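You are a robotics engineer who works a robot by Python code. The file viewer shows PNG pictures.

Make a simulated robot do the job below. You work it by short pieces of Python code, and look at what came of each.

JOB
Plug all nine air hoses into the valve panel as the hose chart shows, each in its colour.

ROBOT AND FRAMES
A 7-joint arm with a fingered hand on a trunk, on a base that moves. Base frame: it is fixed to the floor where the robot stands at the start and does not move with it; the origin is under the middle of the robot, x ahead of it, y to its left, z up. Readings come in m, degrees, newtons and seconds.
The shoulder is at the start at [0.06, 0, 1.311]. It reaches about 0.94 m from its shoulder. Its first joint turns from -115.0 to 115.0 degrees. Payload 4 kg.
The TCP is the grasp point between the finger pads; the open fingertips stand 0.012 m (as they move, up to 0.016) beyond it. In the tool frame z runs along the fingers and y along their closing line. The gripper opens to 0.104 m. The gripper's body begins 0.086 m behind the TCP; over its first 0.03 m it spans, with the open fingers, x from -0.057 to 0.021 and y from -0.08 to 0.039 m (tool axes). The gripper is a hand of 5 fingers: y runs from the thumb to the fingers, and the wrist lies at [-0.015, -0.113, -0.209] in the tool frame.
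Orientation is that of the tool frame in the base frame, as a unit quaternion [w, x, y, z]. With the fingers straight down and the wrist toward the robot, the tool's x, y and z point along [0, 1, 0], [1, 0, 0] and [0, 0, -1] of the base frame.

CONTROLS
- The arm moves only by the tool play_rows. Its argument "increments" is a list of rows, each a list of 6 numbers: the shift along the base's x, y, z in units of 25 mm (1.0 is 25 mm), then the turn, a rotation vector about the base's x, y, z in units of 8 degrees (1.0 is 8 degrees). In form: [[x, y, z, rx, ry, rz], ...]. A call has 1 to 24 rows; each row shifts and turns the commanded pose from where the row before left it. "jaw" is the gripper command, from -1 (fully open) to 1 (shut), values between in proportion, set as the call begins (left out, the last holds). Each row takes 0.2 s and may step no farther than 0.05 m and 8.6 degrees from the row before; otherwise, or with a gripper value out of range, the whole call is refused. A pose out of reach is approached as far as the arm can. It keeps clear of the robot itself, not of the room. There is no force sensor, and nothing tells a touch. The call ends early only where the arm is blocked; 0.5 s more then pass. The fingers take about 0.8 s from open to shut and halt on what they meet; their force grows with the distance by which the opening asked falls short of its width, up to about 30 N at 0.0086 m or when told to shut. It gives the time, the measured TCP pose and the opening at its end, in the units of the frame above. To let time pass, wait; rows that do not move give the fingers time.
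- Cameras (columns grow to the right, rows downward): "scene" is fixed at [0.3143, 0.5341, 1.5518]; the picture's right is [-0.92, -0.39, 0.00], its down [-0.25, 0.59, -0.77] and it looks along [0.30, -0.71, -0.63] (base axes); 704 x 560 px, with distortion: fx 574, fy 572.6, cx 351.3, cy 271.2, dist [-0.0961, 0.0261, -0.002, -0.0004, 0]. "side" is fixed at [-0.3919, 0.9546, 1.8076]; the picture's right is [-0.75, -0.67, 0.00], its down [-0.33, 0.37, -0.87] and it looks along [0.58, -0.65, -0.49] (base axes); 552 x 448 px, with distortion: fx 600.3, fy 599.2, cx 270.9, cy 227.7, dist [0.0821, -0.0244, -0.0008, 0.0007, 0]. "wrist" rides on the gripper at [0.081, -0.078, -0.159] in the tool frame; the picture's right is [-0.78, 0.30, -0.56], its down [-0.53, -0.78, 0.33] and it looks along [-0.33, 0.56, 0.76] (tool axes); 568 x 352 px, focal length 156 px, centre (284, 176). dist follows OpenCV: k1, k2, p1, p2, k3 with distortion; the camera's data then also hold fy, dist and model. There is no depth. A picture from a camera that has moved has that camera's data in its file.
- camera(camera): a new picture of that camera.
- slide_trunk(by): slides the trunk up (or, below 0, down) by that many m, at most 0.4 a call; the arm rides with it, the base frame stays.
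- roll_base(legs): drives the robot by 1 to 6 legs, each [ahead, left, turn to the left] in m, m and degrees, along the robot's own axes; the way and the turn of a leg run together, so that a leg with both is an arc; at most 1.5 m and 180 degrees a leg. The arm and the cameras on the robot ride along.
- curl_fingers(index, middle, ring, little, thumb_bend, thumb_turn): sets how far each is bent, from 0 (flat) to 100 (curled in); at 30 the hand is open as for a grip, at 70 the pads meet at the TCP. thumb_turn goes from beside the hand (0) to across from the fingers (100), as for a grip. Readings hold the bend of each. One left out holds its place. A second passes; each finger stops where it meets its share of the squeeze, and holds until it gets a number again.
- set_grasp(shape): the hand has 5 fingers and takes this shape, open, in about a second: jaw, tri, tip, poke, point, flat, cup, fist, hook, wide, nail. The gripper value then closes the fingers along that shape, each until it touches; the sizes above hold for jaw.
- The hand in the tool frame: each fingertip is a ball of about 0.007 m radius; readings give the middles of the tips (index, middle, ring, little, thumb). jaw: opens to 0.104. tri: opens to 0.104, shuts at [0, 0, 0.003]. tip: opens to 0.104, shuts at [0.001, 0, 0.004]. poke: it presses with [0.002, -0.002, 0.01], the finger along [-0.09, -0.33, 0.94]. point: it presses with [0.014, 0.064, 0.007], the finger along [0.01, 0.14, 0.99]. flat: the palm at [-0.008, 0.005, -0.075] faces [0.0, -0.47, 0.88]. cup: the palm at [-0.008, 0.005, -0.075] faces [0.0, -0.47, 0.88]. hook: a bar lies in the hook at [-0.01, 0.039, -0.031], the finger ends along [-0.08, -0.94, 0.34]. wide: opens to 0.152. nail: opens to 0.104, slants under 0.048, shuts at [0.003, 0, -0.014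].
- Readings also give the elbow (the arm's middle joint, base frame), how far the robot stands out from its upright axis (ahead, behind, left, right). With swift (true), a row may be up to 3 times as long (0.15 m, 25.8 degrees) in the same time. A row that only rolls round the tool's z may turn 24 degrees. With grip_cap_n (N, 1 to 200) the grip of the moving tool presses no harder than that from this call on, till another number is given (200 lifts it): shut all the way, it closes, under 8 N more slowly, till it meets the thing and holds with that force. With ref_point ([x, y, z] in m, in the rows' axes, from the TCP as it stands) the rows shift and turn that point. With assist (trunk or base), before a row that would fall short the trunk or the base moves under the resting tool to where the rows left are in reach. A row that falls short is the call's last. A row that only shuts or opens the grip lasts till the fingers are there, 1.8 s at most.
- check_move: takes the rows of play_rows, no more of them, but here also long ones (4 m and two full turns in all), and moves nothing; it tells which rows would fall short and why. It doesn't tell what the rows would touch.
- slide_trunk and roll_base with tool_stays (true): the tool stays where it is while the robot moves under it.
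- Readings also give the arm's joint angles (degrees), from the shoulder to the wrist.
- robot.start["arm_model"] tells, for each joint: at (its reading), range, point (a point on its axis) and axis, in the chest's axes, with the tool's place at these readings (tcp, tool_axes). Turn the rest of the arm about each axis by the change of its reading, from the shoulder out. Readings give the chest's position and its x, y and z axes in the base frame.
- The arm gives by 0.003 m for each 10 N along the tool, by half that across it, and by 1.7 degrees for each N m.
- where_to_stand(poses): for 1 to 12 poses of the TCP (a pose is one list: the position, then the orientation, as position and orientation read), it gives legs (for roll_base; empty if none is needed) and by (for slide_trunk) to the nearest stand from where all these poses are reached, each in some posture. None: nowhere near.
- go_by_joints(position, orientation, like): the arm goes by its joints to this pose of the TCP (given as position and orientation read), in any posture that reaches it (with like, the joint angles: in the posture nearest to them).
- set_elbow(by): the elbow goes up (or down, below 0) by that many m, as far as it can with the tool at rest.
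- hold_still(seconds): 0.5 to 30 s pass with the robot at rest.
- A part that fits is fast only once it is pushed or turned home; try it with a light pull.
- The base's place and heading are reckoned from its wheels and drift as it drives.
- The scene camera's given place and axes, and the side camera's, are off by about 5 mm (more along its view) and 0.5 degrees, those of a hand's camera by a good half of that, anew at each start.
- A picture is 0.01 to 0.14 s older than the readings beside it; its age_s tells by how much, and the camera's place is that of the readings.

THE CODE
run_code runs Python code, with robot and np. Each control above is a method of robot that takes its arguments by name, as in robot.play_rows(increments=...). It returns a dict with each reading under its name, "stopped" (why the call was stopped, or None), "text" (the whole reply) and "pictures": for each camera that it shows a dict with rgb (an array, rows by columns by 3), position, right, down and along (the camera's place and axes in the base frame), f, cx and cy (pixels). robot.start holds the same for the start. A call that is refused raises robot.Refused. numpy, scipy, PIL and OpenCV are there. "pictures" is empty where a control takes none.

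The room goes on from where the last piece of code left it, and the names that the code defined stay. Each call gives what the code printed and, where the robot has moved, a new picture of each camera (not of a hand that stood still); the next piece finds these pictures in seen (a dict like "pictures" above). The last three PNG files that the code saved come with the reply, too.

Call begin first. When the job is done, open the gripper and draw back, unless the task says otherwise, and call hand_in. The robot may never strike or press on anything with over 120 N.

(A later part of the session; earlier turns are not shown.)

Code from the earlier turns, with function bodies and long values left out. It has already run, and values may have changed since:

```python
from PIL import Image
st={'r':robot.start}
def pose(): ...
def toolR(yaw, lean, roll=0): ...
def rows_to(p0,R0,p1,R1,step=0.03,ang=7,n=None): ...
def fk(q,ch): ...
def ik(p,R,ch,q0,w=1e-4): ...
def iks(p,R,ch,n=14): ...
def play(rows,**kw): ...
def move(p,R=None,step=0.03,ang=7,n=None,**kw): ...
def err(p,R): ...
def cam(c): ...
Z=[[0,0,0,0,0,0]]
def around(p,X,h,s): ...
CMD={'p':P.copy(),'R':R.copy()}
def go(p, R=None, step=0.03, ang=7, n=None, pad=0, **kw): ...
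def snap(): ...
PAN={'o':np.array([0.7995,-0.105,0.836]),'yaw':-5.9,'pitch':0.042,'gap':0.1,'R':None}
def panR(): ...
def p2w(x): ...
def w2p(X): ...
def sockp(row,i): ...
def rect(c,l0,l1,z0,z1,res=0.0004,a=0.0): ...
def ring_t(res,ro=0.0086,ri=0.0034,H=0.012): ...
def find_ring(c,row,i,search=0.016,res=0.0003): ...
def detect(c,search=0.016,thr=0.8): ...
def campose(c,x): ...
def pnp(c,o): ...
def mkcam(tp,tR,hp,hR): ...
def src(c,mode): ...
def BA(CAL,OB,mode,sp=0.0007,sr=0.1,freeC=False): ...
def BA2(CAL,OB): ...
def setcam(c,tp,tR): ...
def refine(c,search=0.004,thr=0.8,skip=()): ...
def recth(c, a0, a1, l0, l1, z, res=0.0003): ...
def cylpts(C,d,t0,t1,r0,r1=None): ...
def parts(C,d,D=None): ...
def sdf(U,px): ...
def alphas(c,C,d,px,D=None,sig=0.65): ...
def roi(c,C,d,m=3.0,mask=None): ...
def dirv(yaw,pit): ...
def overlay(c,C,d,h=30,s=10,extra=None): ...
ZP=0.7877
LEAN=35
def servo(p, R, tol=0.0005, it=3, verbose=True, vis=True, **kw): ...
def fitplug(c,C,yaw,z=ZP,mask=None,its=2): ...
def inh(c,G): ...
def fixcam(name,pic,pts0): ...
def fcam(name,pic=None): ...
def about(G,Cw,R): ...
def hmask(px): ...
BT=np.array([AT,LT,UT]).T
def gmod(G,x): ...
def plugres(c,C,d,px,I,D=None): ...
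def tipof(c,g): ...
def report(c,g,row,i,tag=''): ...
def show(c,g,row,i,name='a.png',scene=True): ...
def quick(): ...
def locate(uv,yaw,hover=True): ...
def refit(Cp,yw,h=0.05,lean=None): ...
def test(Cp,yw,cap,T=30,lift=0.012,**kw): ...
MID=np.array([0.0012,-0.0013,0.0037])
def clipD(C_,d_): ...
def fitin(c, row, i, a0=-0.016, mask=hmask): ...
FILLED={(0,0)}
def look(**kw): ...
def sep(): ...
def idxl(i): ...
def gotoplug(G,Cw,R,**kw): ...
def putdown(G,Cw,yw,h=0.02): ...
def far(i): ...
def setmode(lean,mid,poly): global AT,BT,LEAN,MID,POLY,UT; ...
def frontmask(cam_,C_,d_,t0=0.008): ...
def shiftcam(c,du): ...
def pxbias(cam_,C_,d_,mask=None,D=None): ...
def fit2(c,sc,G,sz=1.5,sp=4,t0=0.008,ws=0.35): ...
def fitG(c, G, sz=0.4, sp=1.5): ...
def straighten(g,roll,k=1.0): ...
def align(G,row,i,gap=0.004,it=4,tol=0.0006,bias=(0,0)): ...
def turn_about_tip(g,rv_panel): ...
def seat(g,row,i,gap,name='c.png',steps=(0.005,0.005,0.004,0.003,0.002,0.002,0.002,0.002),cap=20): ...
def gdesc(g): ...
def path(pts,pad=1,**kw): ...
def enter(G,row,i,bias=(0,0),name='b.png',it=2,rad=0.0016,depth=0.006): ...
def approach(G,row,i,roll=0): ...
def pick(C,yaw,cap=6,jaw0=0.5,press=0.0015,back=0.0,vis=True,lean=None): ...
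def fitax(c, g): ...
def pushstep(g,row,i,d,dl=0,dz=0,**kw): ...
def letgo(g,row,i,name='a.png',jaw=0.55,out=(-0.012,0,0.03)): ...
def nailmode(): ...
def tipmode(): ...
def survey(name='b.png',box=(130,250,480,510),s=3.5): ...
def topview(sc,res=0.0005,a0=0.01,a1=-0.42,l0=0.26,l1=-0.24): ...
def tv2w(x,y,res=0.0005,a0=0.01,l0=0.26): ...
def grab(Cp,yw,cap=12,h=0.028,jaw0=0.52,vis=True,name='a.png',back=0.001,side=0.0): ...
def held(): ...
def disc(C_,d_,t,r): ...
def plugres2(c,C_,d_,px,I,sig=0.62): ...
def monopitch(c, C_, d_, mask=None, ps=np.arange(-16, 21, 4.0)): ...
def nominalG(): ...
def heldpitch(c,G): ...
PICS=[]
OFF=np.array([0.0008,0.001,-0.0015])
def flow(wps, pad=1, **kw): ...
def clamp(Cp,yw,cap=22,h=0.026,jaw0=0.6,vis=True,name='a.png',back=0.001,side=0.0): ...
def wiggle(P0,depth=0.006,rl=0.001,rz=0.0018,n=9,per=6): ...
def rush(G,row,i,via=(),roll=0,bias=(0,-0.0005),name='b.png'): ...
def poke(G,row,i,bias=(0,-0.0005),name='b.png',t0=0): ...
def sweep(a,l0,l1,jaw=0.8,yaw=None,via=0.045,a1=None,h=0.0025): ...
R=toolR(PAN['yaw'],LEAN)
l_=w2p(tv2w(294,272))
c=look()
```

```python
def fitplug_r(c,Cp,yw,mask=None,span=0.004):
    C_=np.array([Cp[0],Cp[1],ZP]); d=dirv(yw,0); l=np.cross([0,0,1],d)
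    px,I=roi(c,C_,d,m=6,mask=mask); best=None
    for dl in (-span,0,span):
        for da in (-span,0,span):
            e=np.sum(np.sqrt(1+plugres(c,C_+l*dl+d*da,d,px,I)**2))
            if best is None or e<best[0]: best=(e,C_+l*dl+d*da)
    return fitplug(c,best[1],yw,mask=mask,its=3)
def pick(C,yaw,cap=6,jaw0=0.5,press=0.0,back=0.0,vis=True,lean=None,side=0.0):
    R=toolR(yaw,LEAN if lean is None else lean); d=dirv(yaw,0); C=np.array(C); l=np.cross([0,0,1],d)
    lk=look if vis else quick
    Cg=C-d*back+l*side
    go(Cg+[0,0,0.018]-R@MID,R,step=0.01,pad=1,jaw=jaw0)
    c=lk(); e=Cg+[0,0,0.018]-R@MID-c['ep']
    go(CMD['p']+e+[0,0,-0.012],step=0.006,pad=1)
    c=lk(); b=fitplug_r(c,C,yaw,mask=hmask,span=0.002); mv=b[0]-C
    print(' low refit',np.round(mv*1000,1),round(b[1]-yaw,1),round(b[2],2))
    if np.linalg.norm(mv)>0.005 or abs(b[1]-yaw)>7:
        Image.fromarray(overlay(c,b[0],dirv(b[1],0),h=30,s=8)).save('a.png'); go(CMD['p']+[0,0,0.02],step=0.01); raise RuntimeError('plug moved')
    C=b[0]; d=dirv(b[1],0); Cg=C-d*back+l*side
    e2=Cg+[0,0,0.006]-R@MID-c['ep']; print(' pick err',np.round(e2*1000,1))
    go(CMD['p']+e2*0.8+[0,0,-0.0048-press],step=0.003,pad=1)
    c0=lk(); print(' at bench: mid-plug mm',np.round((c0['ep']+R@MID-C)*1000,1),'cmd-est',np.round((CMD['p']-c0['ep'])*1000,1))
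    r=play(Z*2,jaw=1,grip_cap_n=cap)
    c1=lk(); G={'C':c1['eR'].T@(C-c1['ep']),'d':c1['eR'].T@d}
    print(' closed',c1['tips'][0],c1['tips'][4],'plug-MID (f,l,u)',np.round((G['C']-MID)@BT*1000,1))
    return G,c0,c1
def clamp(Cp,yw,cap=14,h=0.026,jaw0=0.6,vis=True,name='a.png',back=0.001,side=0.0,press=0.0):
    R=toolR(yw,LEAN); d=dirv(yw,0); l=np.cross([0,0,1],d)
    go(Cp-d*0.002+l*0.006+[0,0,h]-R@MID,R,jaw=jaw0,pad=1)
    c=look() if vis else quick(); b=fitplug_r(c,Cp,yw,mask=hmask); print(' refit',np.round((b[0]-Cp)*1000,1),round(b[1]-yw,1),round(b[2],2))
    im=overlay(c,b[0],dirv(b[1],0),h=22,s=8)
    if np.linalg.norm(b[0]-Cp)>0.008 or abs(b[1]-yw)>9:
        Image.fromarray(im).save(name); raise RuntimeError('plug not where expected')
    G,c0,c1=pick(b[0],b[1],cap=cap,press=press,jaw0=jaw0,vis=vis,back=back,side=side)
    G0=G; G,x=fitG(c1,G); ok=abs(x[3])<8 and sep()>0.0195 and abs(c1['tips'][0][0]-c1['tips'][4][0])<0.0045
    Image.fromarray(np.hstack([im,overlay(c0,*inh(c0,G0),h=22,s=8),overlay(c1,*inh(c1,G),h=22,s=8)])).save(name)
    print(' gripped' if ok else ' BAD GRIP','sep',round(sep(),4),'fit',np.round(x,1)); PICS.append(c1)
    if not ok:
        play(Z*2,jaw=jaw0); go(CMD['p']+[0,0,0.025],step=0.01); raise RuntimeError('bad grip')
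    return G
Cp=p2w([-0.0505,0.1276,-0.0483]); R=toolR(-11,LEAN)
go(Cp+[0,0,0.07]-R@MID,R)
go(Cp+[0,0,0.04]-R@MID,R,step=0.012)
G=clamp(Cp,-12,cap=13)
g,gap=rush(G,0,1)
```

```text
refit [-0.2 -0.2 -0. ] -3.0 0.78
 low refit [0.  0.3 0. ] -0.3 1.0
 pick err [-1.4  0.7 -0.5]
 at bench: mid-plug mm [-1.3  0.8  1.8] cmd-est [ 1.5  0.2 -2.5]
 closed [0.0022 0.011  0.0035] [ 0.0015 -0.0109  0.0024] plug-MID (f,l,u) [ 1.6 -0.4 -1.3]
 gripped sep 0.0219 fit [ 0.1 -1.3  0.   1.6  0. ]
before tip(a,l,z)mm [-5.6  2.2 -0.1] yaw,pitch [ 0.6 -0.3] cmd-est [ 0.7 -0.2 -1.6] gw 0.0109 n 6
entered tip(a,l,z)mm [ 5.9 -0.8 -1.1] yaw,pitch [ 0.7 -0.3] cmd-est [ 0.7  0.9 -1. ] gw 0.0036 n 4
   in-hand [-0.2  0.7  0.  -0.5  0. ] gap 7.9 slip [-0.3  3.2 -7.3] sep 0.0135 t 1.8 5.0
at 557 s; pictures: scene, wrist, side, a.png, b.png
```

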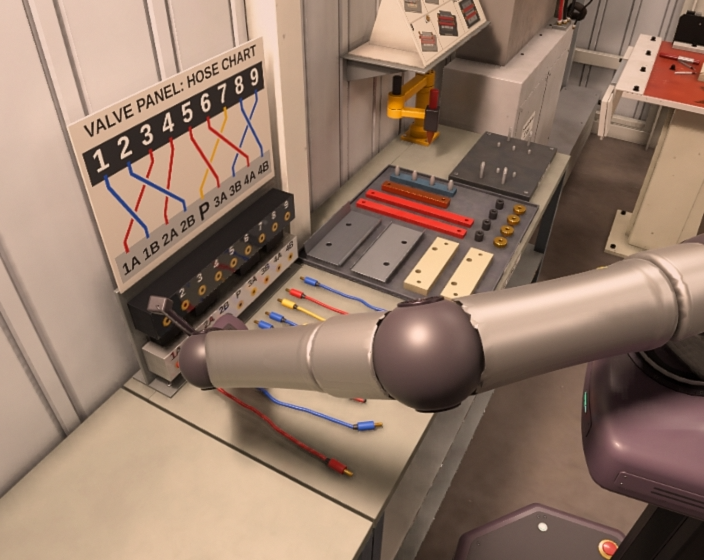

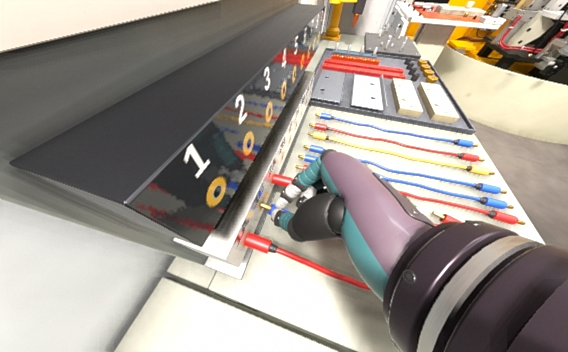

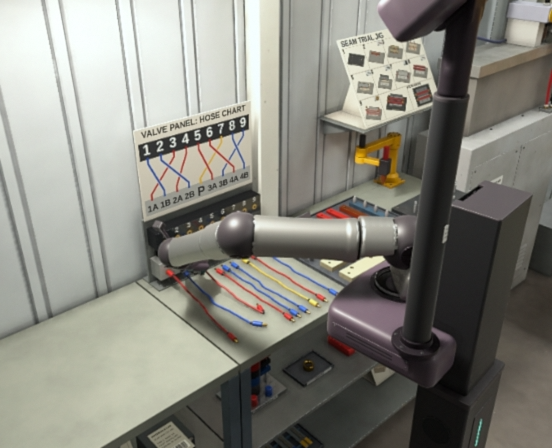

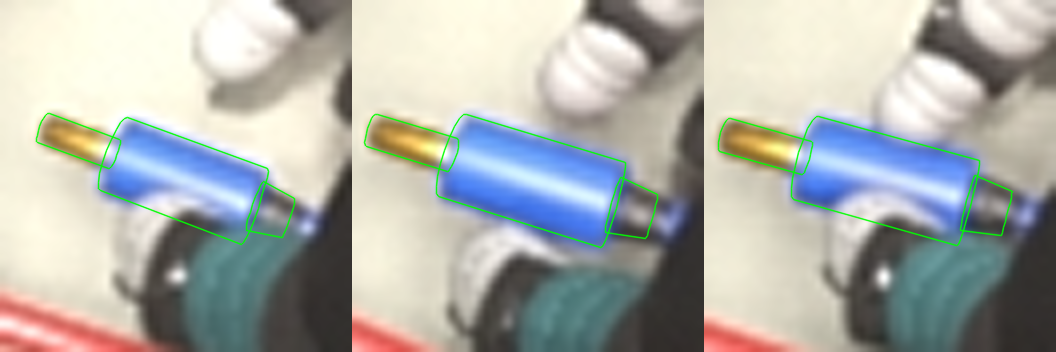

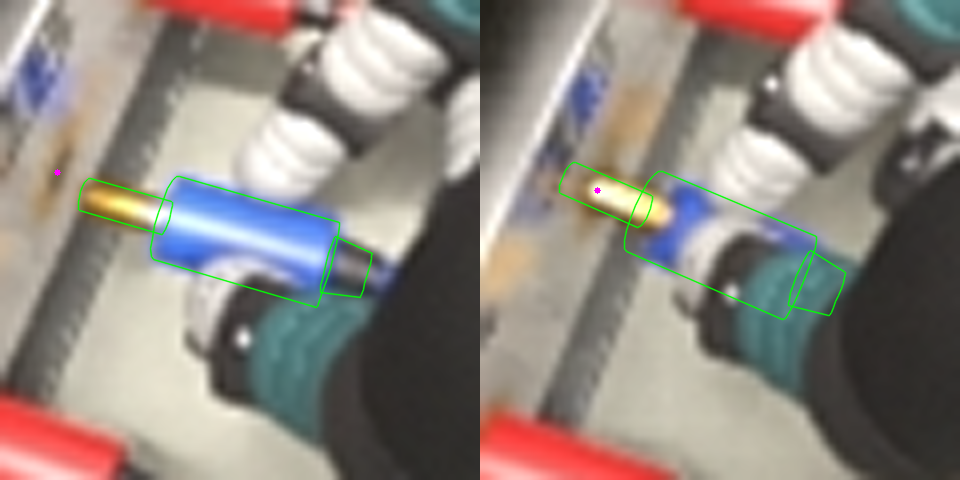

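```python
c0=look(); print(st['r']['fingertips'][0],st['r']['fingertips'][4])
play(Z*2,jaw=0.58)
c=look(); print(st['r']['fingertips'][0],st['r']['fingertips'][4])
X=p2w(sockp(0,1)+[-0.018,0,0])
Image.fromarray(np.hstack([around(c0,X,30,10),around(c,X,30,10)])).save('a.png')
```

```text
[0.0018, 0.0068, 0.0035] [0.0004, -0.0067, 0.0026]
[0.0001, 0.0178, 0.0042] [-0.0004, -0.0187, 0.0027]
at 558 s; pictures: scene, wrist, side, a.png
```

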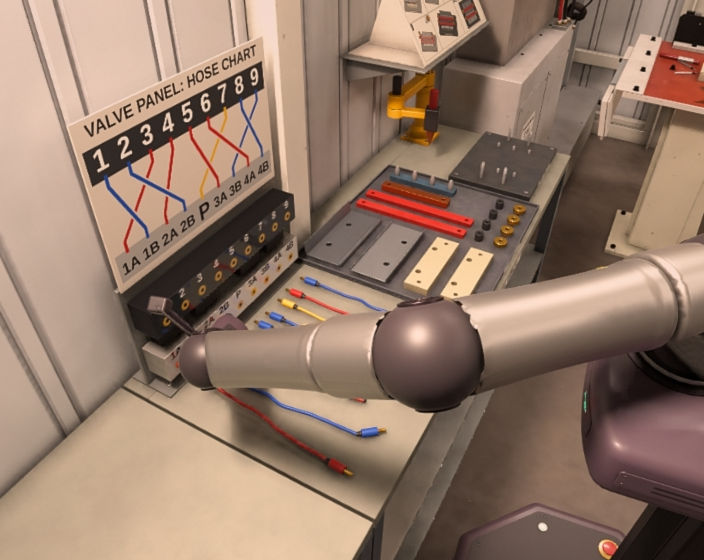

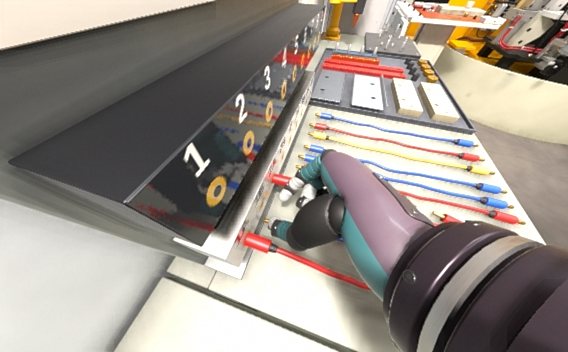

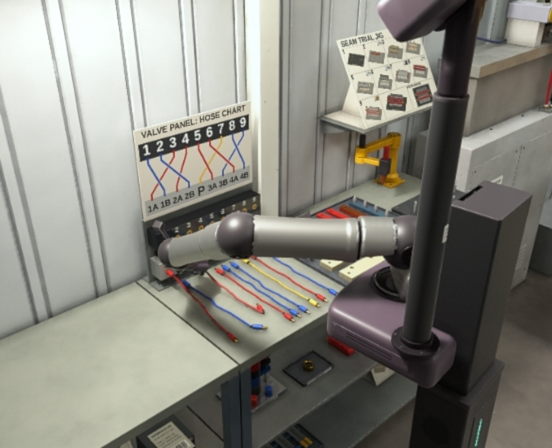

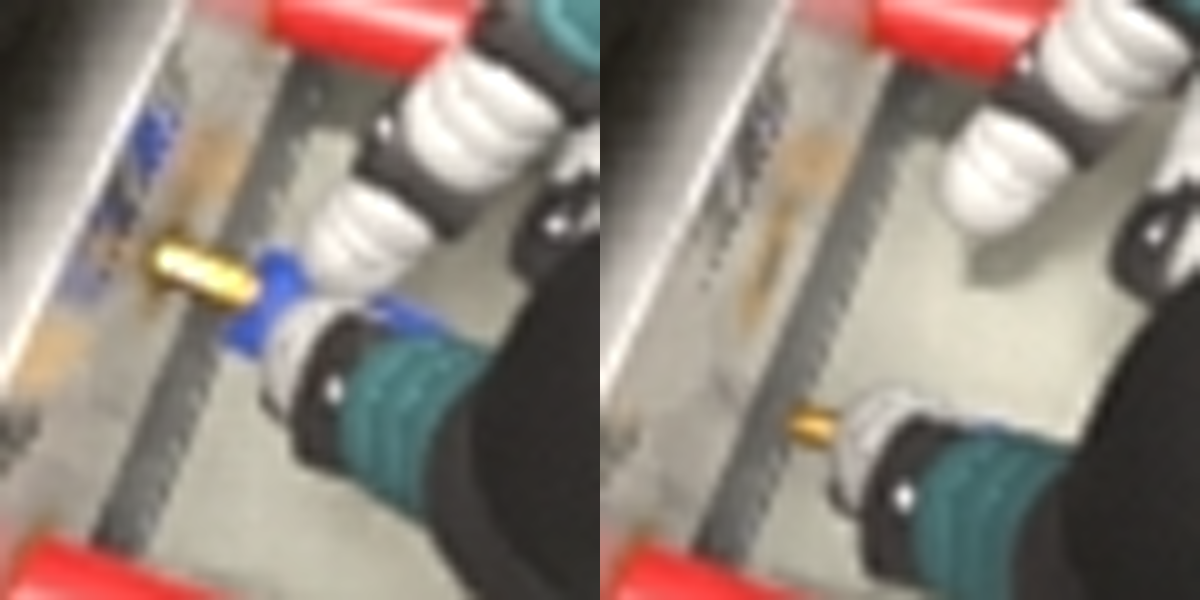

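```python
go(CMD['p']+panR()@[-0.012,0,0.004],step=0.008)
go(CMD['p']+panR()@[-0.03,0,0.04],step=0.015,jaw=0.8)
l5=w2p(tv2w(609,240)); l4=w2p(tv2w(547,240)); print(l5,l4)
go(p2w([l5[0],l5[1],0.05]),toolR(-6,LEAN))
sweep(l5[0],l5[1],l5[1]-0.046,jaw=0.85)
sweep(l4[0],l4[1],l4[1]-0.029,jaw=0.85)
go(CMD['p']+[0,0,0.05])
sc=survey()
```

```text
[-0.11   -0.0445 -0.0483] [-0.11   -0.0135 -0.0483]
at 581 s; pictures: scene, wrist, side, b.png
```

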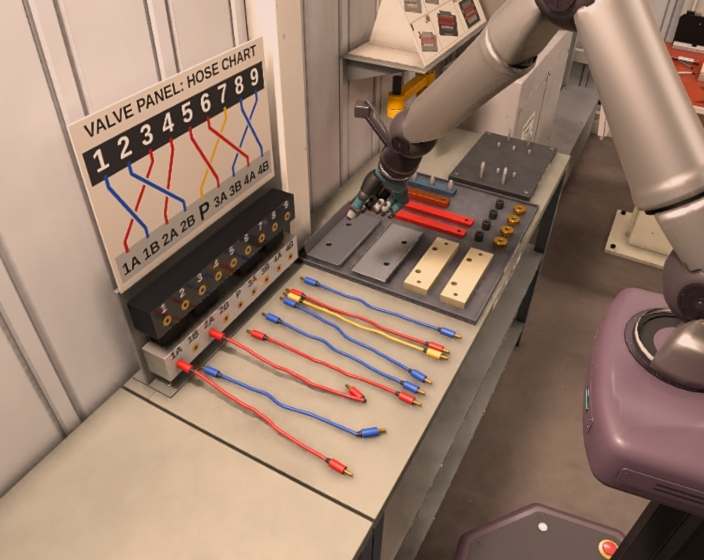

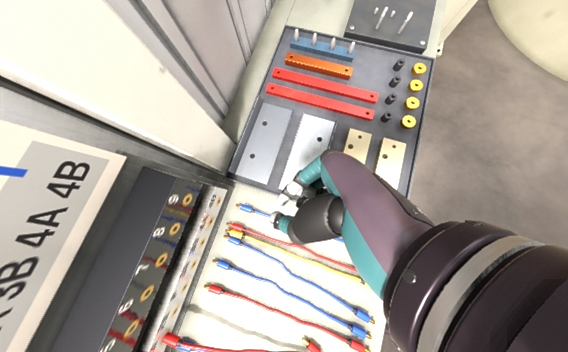

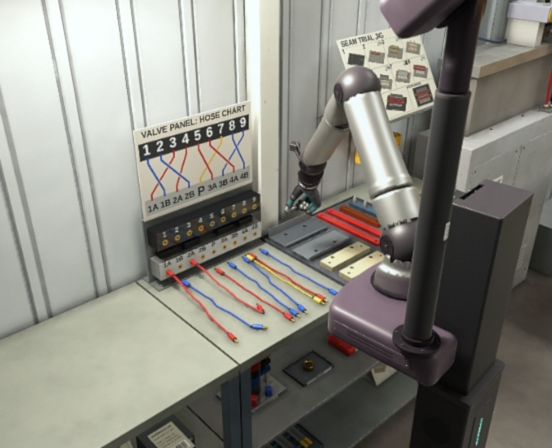

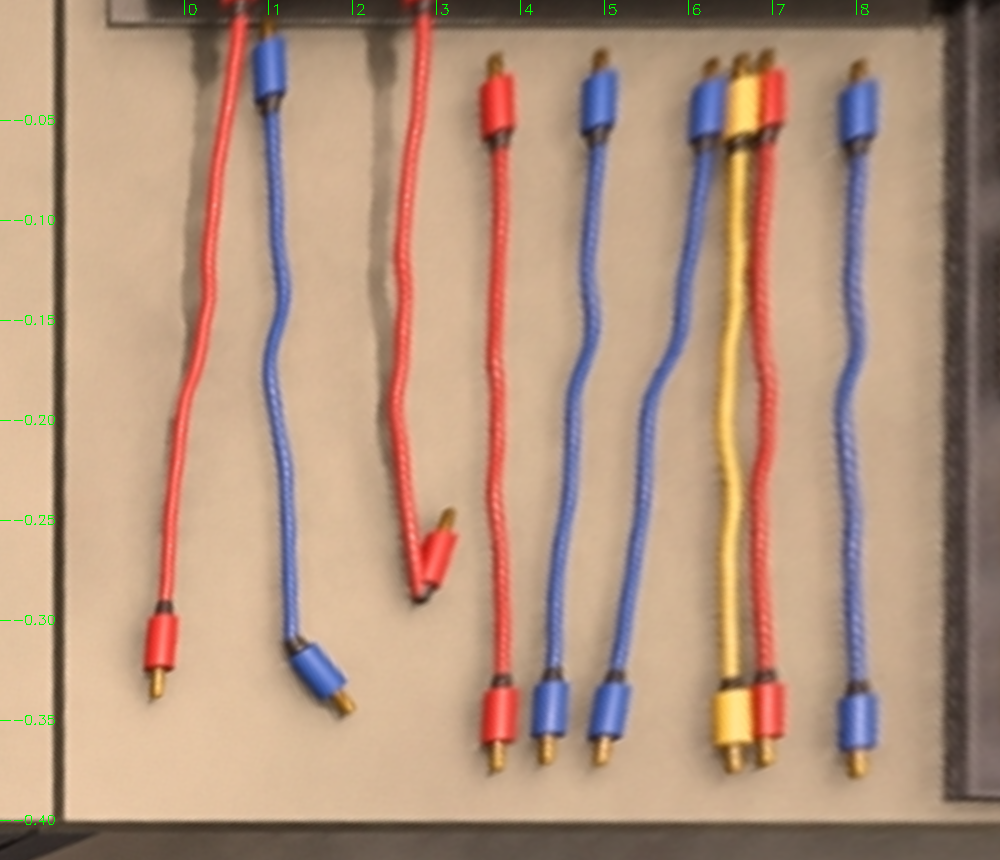

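```python
l3=w2p(tv2w(498,240))
go(p2w([l3[0],l3[1],0.05]),toolR(-6,LEAN))
sweep(l3[0],l3[1],l3[1]+0.010,jaw=0.85)
go(p2w([-0.09,idxl(4.94),0.06]))
nailmode()
def tap(G,row,i,dz=0.0,dl=0.0,depth=0.003,ims=None):
    c=look(); g,x=fitG(c,G); t=report(c,g,row,i,'before'); PICS.append(c)
    P0=CMD['p']+panR()@(np.array([0,dl,dz])-t*[1,0.9,0.9])
    path([P0+panR()@[a,0,0] for a in (-0.003,-0.001,depth*0.5,depth)])
    c2=look(); t2=report(c2,g,row,i,'   tap'); gap,x2,gg=fitax(c2,g); PICS.append(c2)
    print('      dz',dz*1000,'in-hand',np.round(x,1),'GAP',round(gap,1),'slip',np.round(x2,1),'sep',round(sep(),4),'t',round(st['r']['t']-T0,1))
    if ims is not None: ims+= [show(c,g,row,i,None,False)[90:390,20:420],show(c2,gg,row,i,None,False)[90:390,20:420]]
    return g,gap
def carry(G,row,i,via=(),roll=0):
    global T0
    T0=st['r']['t']; R=toolR(PAN['yaw'],LEAN,roll); o=panR()@OFF
    W=[(CMD['p']+[0,0,0.008],CMD['R'],0.008),(CMD['p']+[0,0,0.022],CMD['R'],0.015)]
    for v in via: W.append((about(G,p2w(v),R)+o,R,0.022))
    W+=[(about(G,p2w(sockp(row,i)+[-0.040,0,0]),R)+o,R,0.016),(about(G,p2w(sockp(row,i)+[-0.033,0,0]),R)+o,R,0.005)]
    flow(W); held()
def sheet(ims,name='b.png',w=4):
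    ims=list(ims)
    while len(ims)%w and len(ims)>w: ims.append(ims[0]*0)
    Image.fromarray(np.vstack([np.hstack(ims[k:k+w]) for k in range(0,len(ims),w)])).save(name)
Cp=tv2w(599,101); R=toolR(-8,LEAN)
go(Cp+[-0.005,0,0.05]-R@MID,R)
G=clamp(Cp,-9,cap=13,jaw0=0.56)
carry(G,0,3,roll=24)
ims=[]; g,gap=tap(G,0,3,0.0005,ims=ims); sheet(ims)
```

```text
refit [-2.3  0.7 -0. ] 2.0 0.92
 low refit [0.1 0.2 0. ] -0.8 1.13
 pick err [-1.7  0.2  0.1]
 at bench: mid-plug mm [-0.7  0.8  0.9] cmd-est [ 2.9  0.8 -2.4]
 closed [ 0.0045  0.0104 -0.0138] [ 0.0023 -0.0124 -0.0162] plug-MID (f,l,u) [ 0.7 -1.4 -0.4]
 gripped sep 0.0228 fit [0.5 1.2 0.  1.9 0. ]
before tip(a,l,z)mm [-6.9  2.4  0.7] yaw,pitch [1.3 0.5] cmd-est [ 2.1 -0.4 -1.8] gw 0.0077 n 1
   tap tip(a,l,z)mm [3.5 0.8 0.4] yaw,pitch [1.3 0.4] cmd-est [ 1.6 -1.  -1.7] gw 0.0077 n 0
      dz 0.5 in-hand [0.8 0.3 0.  0.1 0. ] GAP 10.8 slip [-0.8 -0.1  0.4] sep 0.0223 t 4.1
at 605 s; pictures: scene, wrist, side, a.png, b.png
```

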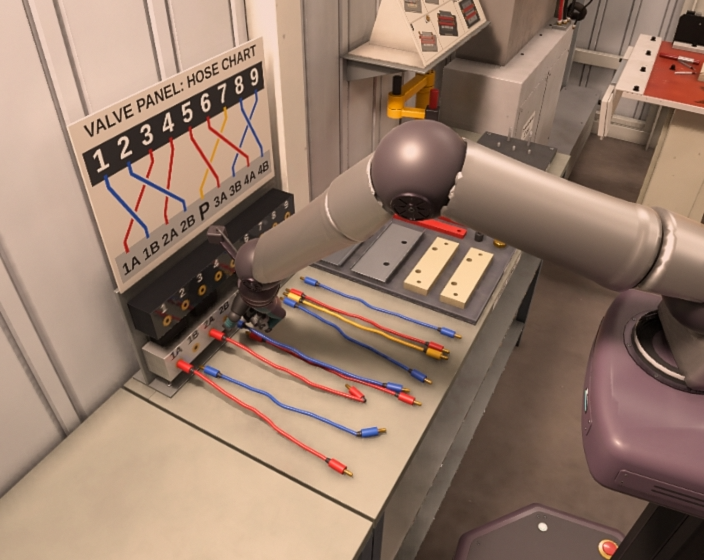

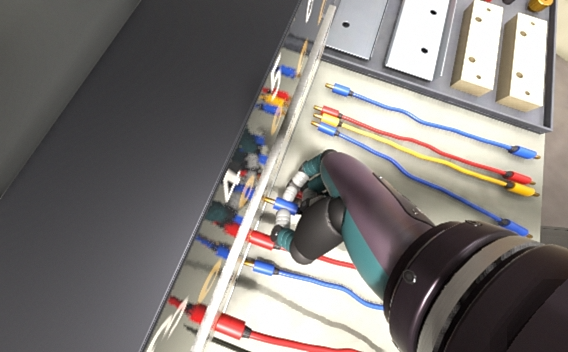

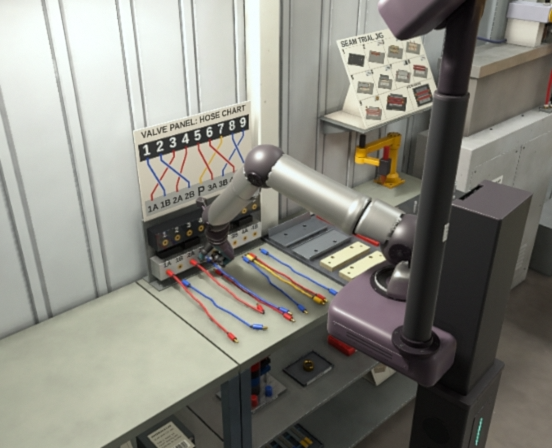

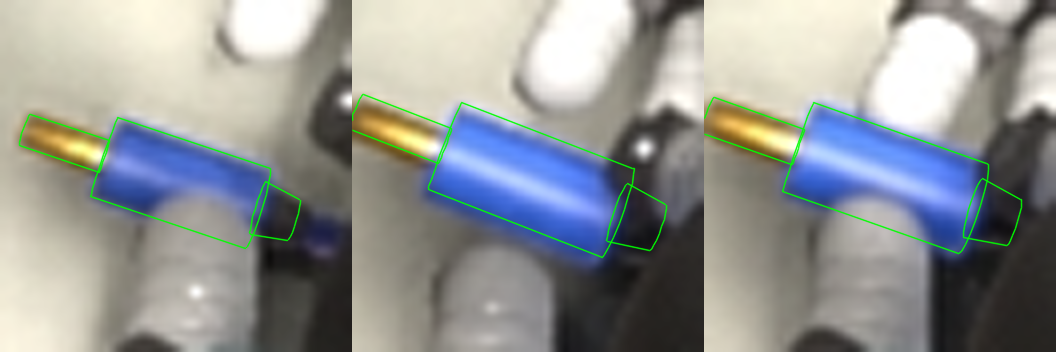

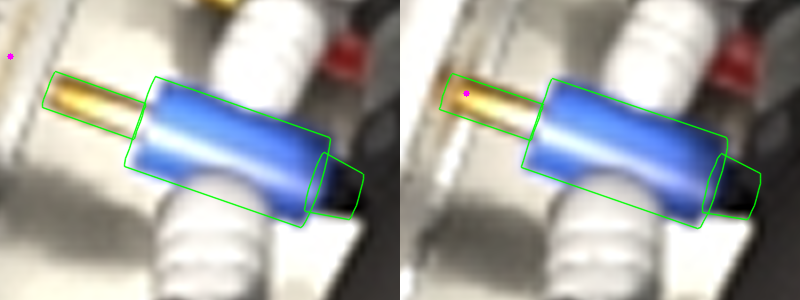

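```python
def drive(g,row,i,gap,name='c.png'):
    ims=[]
    for d in (0.003,0.004,0.004,0.003,0.003,0.002,0.002,0.002):
        g0=gap; gap,im,gg=pushstep(g,row,i,d,**({'jaw':1,'grip_cap_n':22} if gap<9 else {})); ims.append(im)
        if gap<0.6 or sep()<0.017: break
        if gap>8.3 and g0-gap<1.0: print('BLOCKED'); break
    sheet(ims[-4:],name); return gap
gap=drive(g,0,3,gap)
```

```text
push tip(a,l,z)mm [ 5.8 -0.1  0.7] yaw,pitch [1.3 0.4] cmd-est [ 2.3 -0.1 -1.9] gw 0.0077 n 0
   gap 9.0 slip [-1.2 -0.3  2.2] sep 0.0236
push tip(a,l,z)mm [ 8.5 -0.8  0.4] yaw,pitch [1.3 0.3] cmd-est [ 3.6  0.6 -1.7] gw 0.0064 n 0
   gap 6.3 slip [-1.3 -0.3  2.1] sep 0.0231
push tip(a,l,z)mm [10.   0.1 -0.7] yaw,pitch [1.1 0.3] cmd-est [ 6.1 -0.4 -0.6] gw 0.007 n 0
   gap 5.6 slip [-2.  -0.4  2.4] sep 0.0222
push tip(a,l,z)mm [11.6 -0.4 -0.4] yaw,pitch [1.  0.3] cmd-est [ 7.5  0.1 -0.9] gw 0.0071 n 0
   gap 5.3 slip [-3.3 -0.7  3.2] sep 0.0227
push tip(a,l,z)mm [12.9 -0.6 -0.5] yaw,pitch [1.  0.3] cmd-est [ 9.2  0.3 -0.8] gw 0.0067 n 0
   gap 4.9 slip [-4.3 -0.9  4. ] sep 0.0214
push tip(a,l,z)mm [14.2 -0.8 -0.8] yaw,pitch [0.9 0.2] cmd-est [ 9.9  0.5 -0.6] gw 0.0068 n 0
   gap 4.8 slip [-5.5 -1.4  5.1] sep 0.0218
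push tip(a,l,z)mm [14.6 -0.2 -0.9] yaw,pitch [0.9 0.1] cmd-est [11.5 -0.1 -0.4] gw 0.0074 n 0
   gap 5.1 slip [-6.2 -2.7  1.2] sep 0.0215
push tip(a,l,z)mm [16.4 -0.1 -0.8] yaw,pitch [ 0.8 -0.1] cmd-est [11.7 -0.2 -0.7] gw 0.0074 n 0
   gap 4.3 slip [-7.2 -3.4 -3.4] sep 0.0218
at 611 s; pictures: scene, wrist, side, c.png
```

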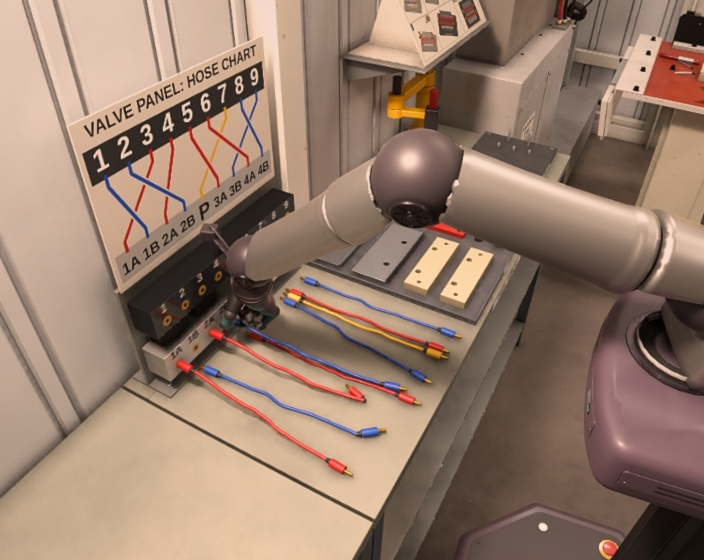

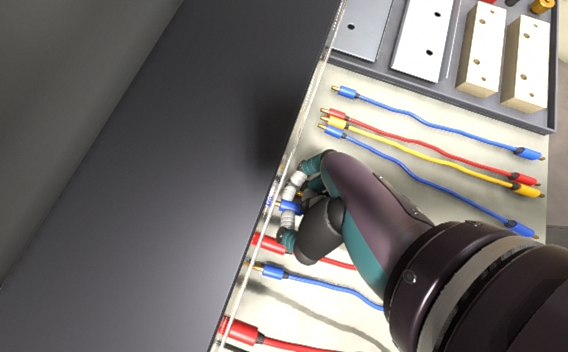

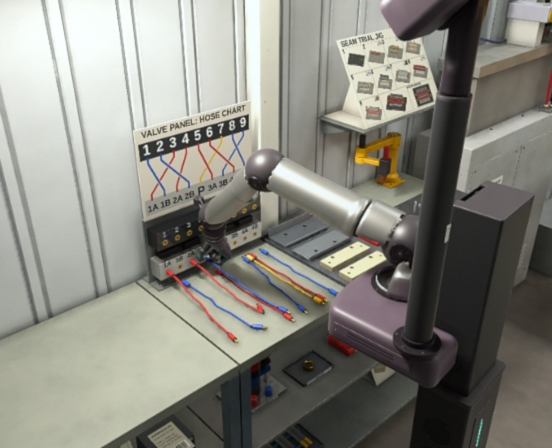

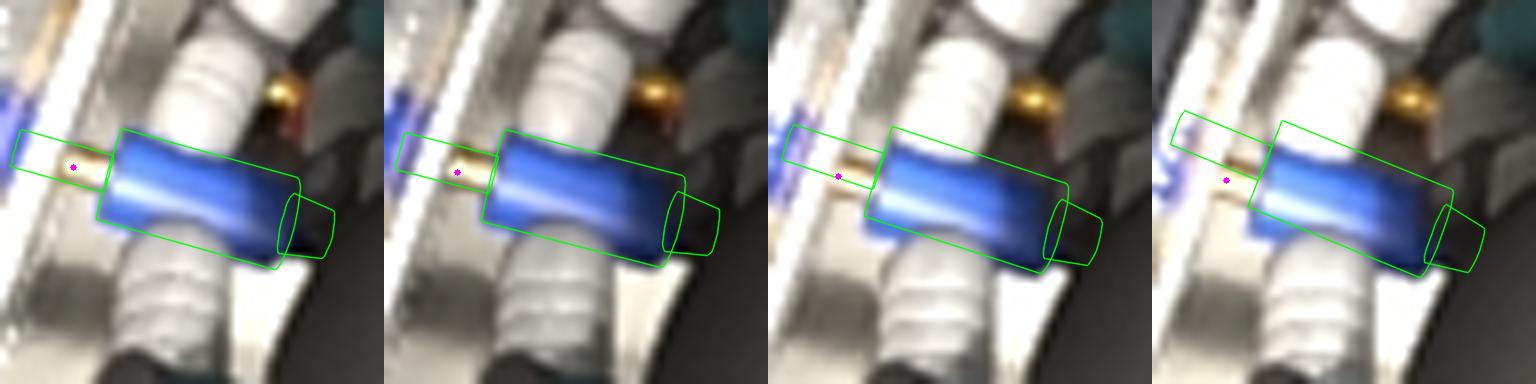

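```python
go(CMD['p']+panR()@[-0.011,0,0],step=0.004,pad=1)
c0=look(); print(w2p(c0['ep']+c0['eR']@MID)-sockp(0,3), c0['tips'][[0,4]].ravel())
play(Z*2,jaw=0.6)
go(CMD['p']+panR()@[-0.008,0,0],step=0.004,pad=1)
c=look(); print(w2p(c['ep']+c['eR']@MID)-sockp(0,3)); x,m=fitin(c,0,3,-0.0185); print(x)
sc=fcam('scene')
Image.fromarray(np.hstack([overlay(c0,*m,h=24,s=10),overlay(c,*m,h=24,s=10),overlay(sc,*m,h=24,s=10)])).save('a.png')
```

```text
[-0.0143 -0.0018 -0.0002] [ 0.0047  0.0098 -0.0131 -0.0009 -0.0125 -0.0156]
[-0.0207 -0.0008 -0.0002]
[ 4.9821 -0.222   0.9717]
at 615 s; pictures: scene, wrist, side, a.png
```

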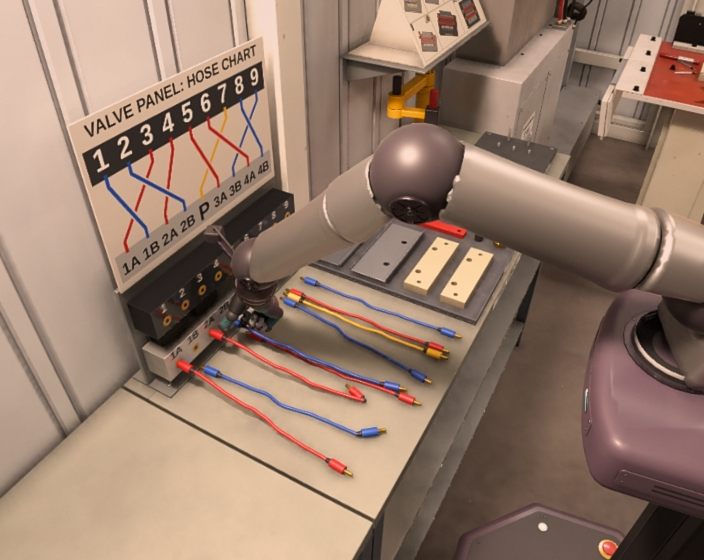

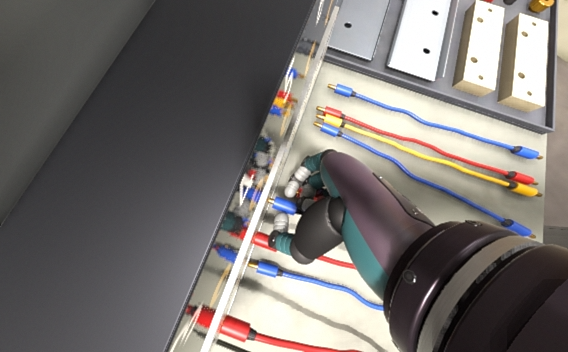

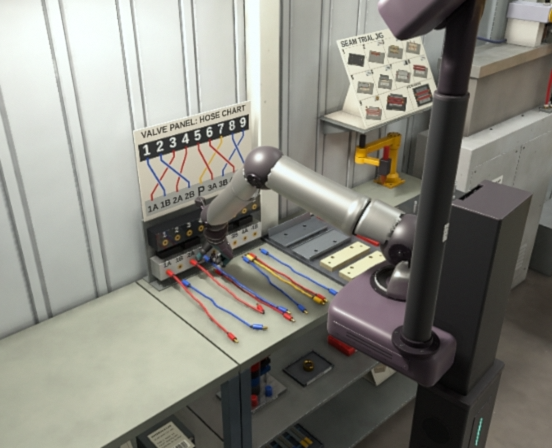

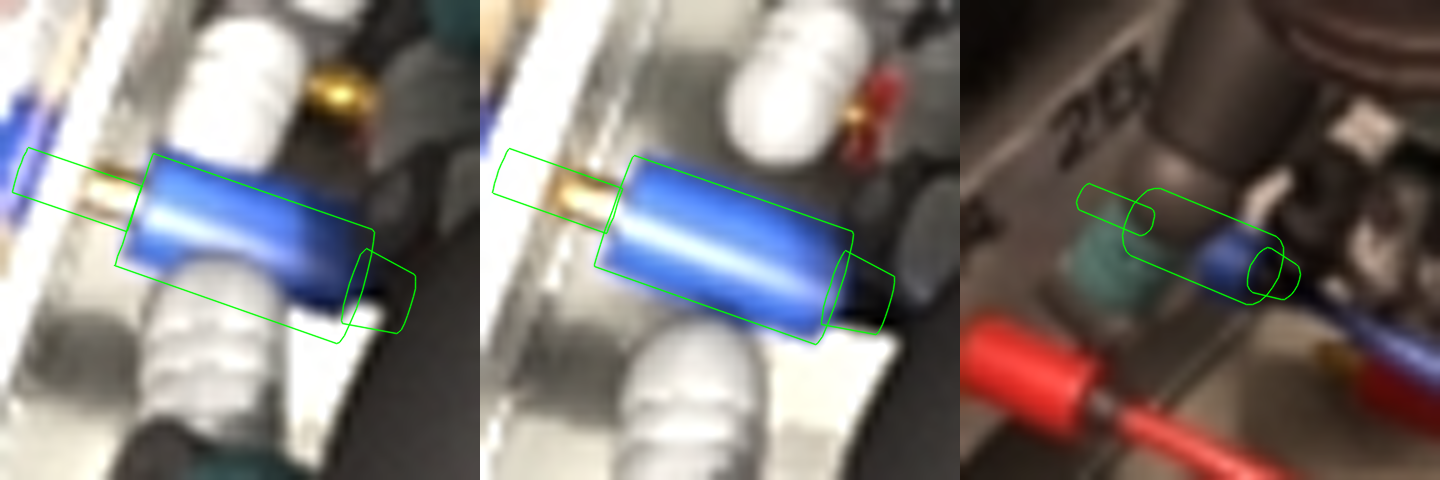

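```python
def bore(c,row,i,gap):
    x,m=fitin(c,row,i,-0.013-max(gap,0.3)/1000); tail=x[1]-np.radians(x[2])*(13+x[0])   # sideways place of the plug's middle, mm
    return x,m,tail
def drive2(row,i,gap,steps=(0.003,0.003,0.002,0.002,0.002,0.002),name='c.png',cap=24,dl0=0.0):
    ims=[]; dl=dl0
    for d in steps:
        go(CMD['p']+panR()@[d,dl,0],step=0.002,pad=1,jaw=1,grip_cap_n=cap)
        c=look(); x,m,tail=bore(c,row,i,gap-1); gap=x[0]; mid=w2p(c['ep']+c['eR']@MID)-sockp(row,i); PICS.append(c)
        print('  gap,lat,yaw',np.round(x,1),'mid lat',round(tail,1),'pinch',np.round(mid*1000,1),'lead',np.round((CMD['p']-c['ep'])@panR()*1000,1),'sep',round(sep(),4))
        ims.append(overlay(c,*m,h=24,s=8)); dl=float(np.clip(-tail*0.0007,-0.001,0.001))
        if gap<0.7 or sep()<0.017 or mid[0]>-0.0105: break
    sheet(ims[-4:],name); return gap
go(CMD['p']+panR()@[0.0,0.0012,0.0008],pad=1)
play(Z*2,jaw=1,grip_cap_n=14)
gap=drive2(0,3,5)
```

```text
gap,lat,yaw [5.5 0.2 1.5] mid lat -0.3 pinch [-20.8  -0.2   0.5] lead [ 4.4  0.3 -0.8] sep 0.0221
  gap,lat,yaw [5.  1.  1.2] mid lat 0.6 pinch [-20.    0.7  -0.5] lead [ 6.6 -0.4  0.2] sep 0.0224
  gap,lat,yaw [4.7 0.3 2.8] mid lat -0.5 pinch [-18.3  -0.1  -0.8] lead [6.9 0.  0.5] sep 0.0224
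  gap,lat,yaw [ 3.8 -0.5  2.6] mid lat -1.3 pinch [-17.4  -1.    0.1] lead [ 8.   1.3 -0.4] sep 0.0224
  gap,lat,yaw [-0.9 -0.4  1.6] mid lat -0.7 pinch [-13.4  -0.6   0.7] lead [ 6.   1.8 -1. ] sep 0.0224
at 621 s; pictures: scene, wrist, side, c.png
```

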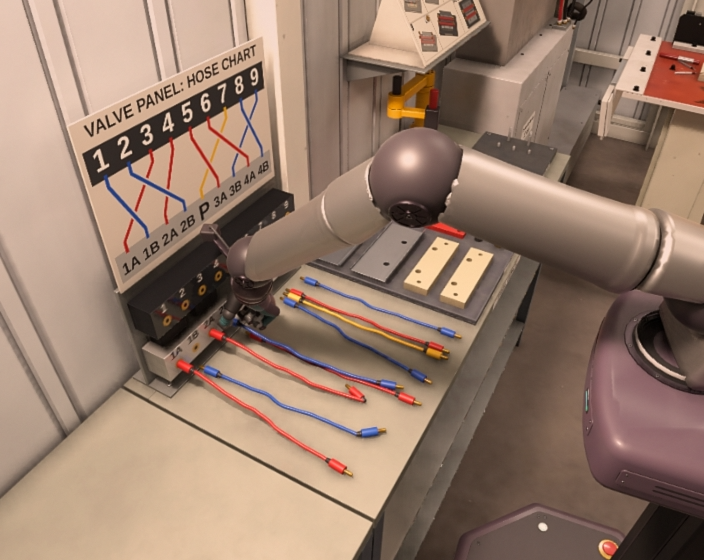

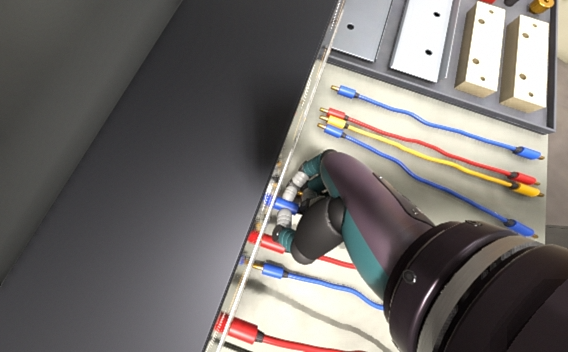

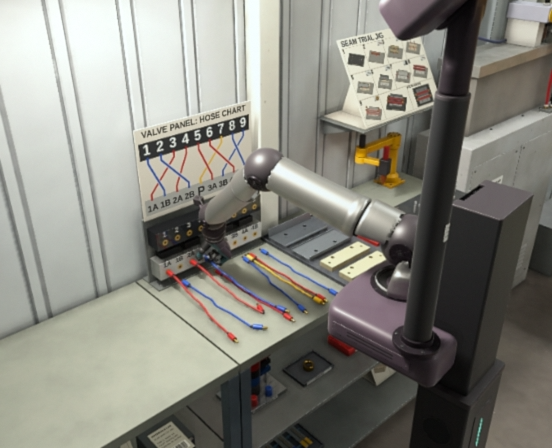

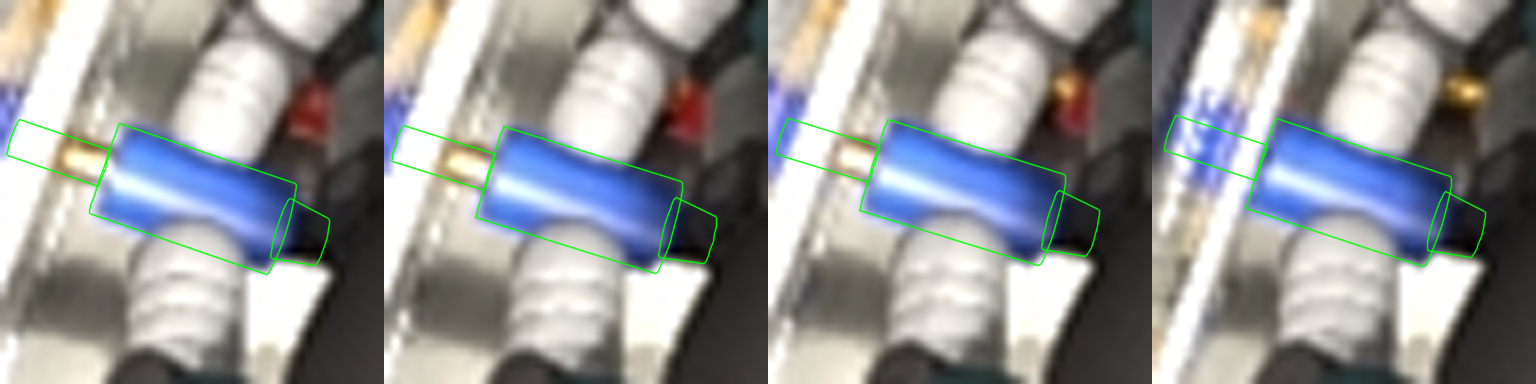

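```python
def finish(row,i,name='a.png',jaw=0.57,out=(-0.012,-0.010,0.03)):
    ims=[]
    for d,cap in ((0.0015,24),(-0.0135,14)):
        go(CMD['p']+panR()@[d,0,0],step=0.003,pad=1,jaw=1,grip_cap_n=cap)
        c=look(); x,m,tail=bore(c,row,i,0); mid=w2p(c['ep']+c['eR']@MID)-sockp(row,i)
        print('  ','press' if d>0 else 'pull','gap',np.round(x,1),'pinch',np.round(mid*1000,1),'lead',np.round((CMD['p']-c['ep'])@panR()*1000,1)); ims.append(overlay(c,*m,h=24,s=8))
    go(CMD['p']+panR()@[0.003,0,0])
    play(Z*2,jaw=jaw); FILLED.add((row,i))
    go(CMD['p']+panR()@np.array(out)*0.6,step=0.006)
    go(CMD['p']+panR()@np.array(out)*0.4+panR()@[-0.015,0,0],step=0.01,pad=1)
    c=look(); x,m=fitin(c,row,i,-0.0135); print('   free: gap',np.round(x,1),c['n']); ims.append(overlay(c,*m,h=24,s=8))
    sheet(ims,name); return x[0]
finish(0,3)
go(CMD['p']+panR()@[-0.03,0,0.03])
sc=survey()
```

```text
press gap [-1.  -0.4  1.7] pinch [-13.3  -0.5   0.6] lead [ 7.4  1.8 -0.9]
   pull gap [-0.9  0.2 -5.4] pinch [-17.9   0.8   0.1] lead [-1.6  0.3 -0.5]
   free: gap [-0.2  0.4 -1. ] 5
at 632 s; pictures: scene, wrist, side, a.png, b.png
```

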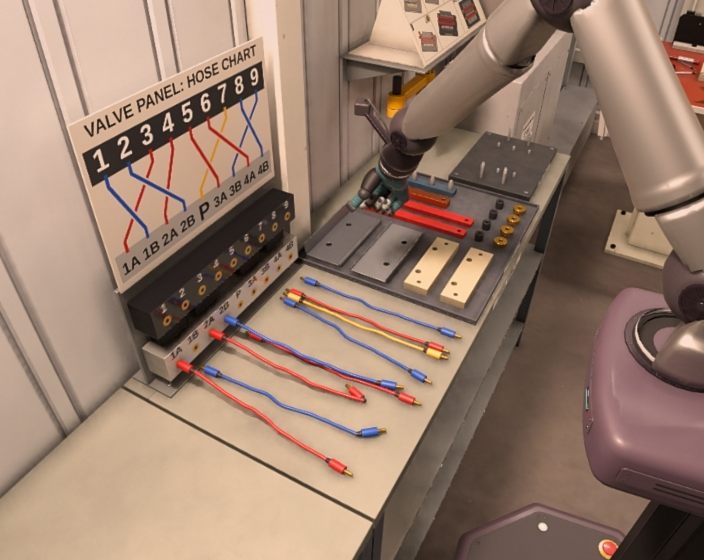

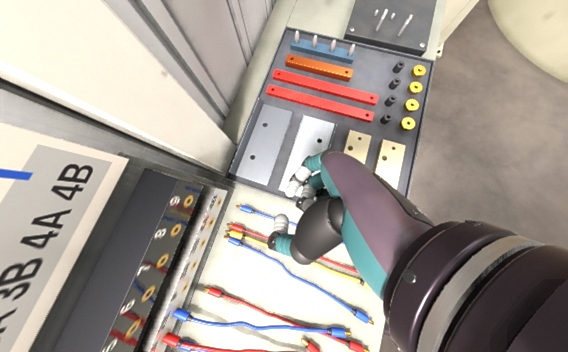

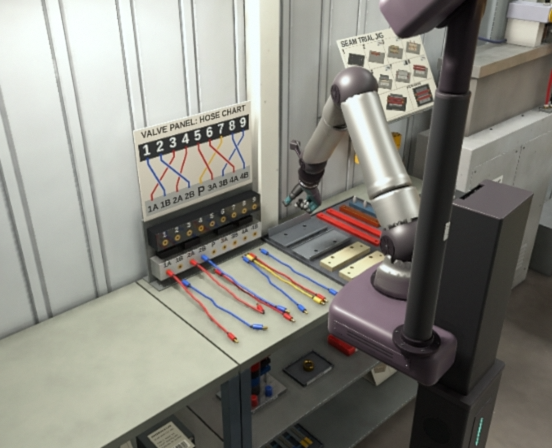

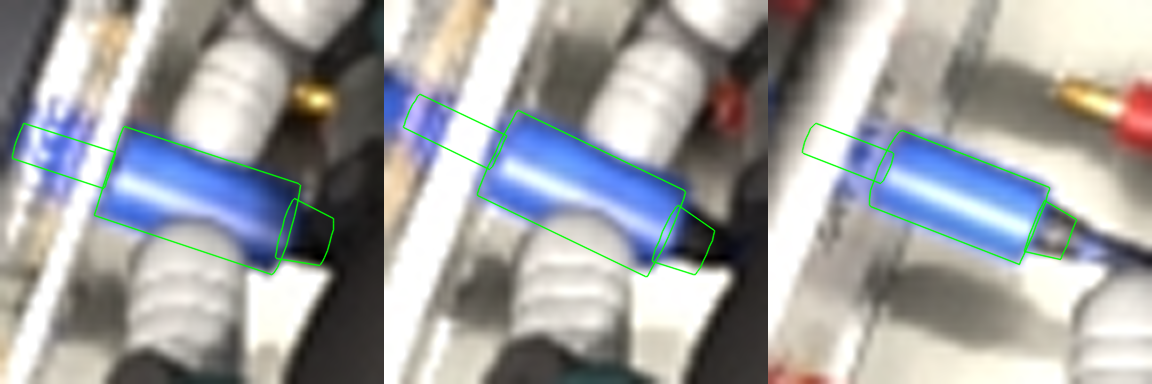

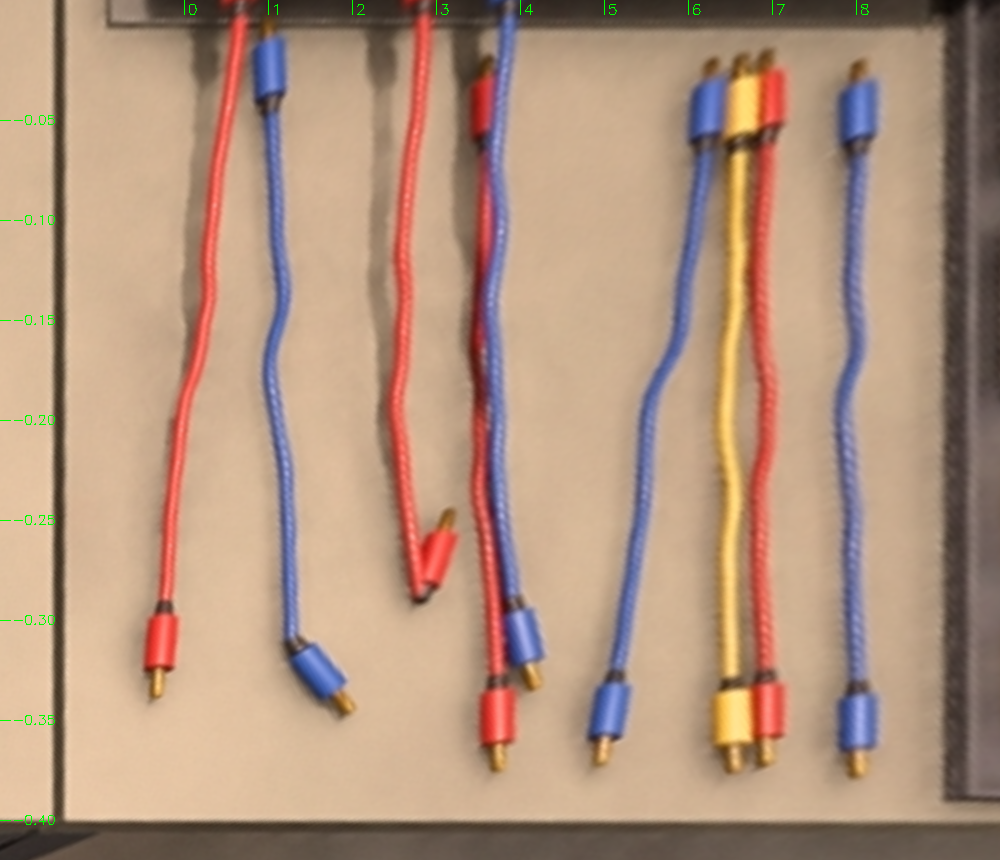

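```python
tipmode()
def sw(x,y,d,**kw):
    l_=w2p(tv2w(x,y)); R=toolR(kw.get('yaw',PAN['yaw']),LEAN)
    go(p2w([l_[0],l_[1],0.03])-R@MID,R,jaw=0.85)
    sweep(l_[0],l_[1],l_[1]+d,jaw=0.85,**kw); go(CMD['p']+[0,0,0.035])
sw(766,365,-0.038)
sw(685,295,0.036)
sw(484,235,-0.040)
sc=survey()
```

```text
at 669 s; pictures: scene, wrist, side, b.png
```

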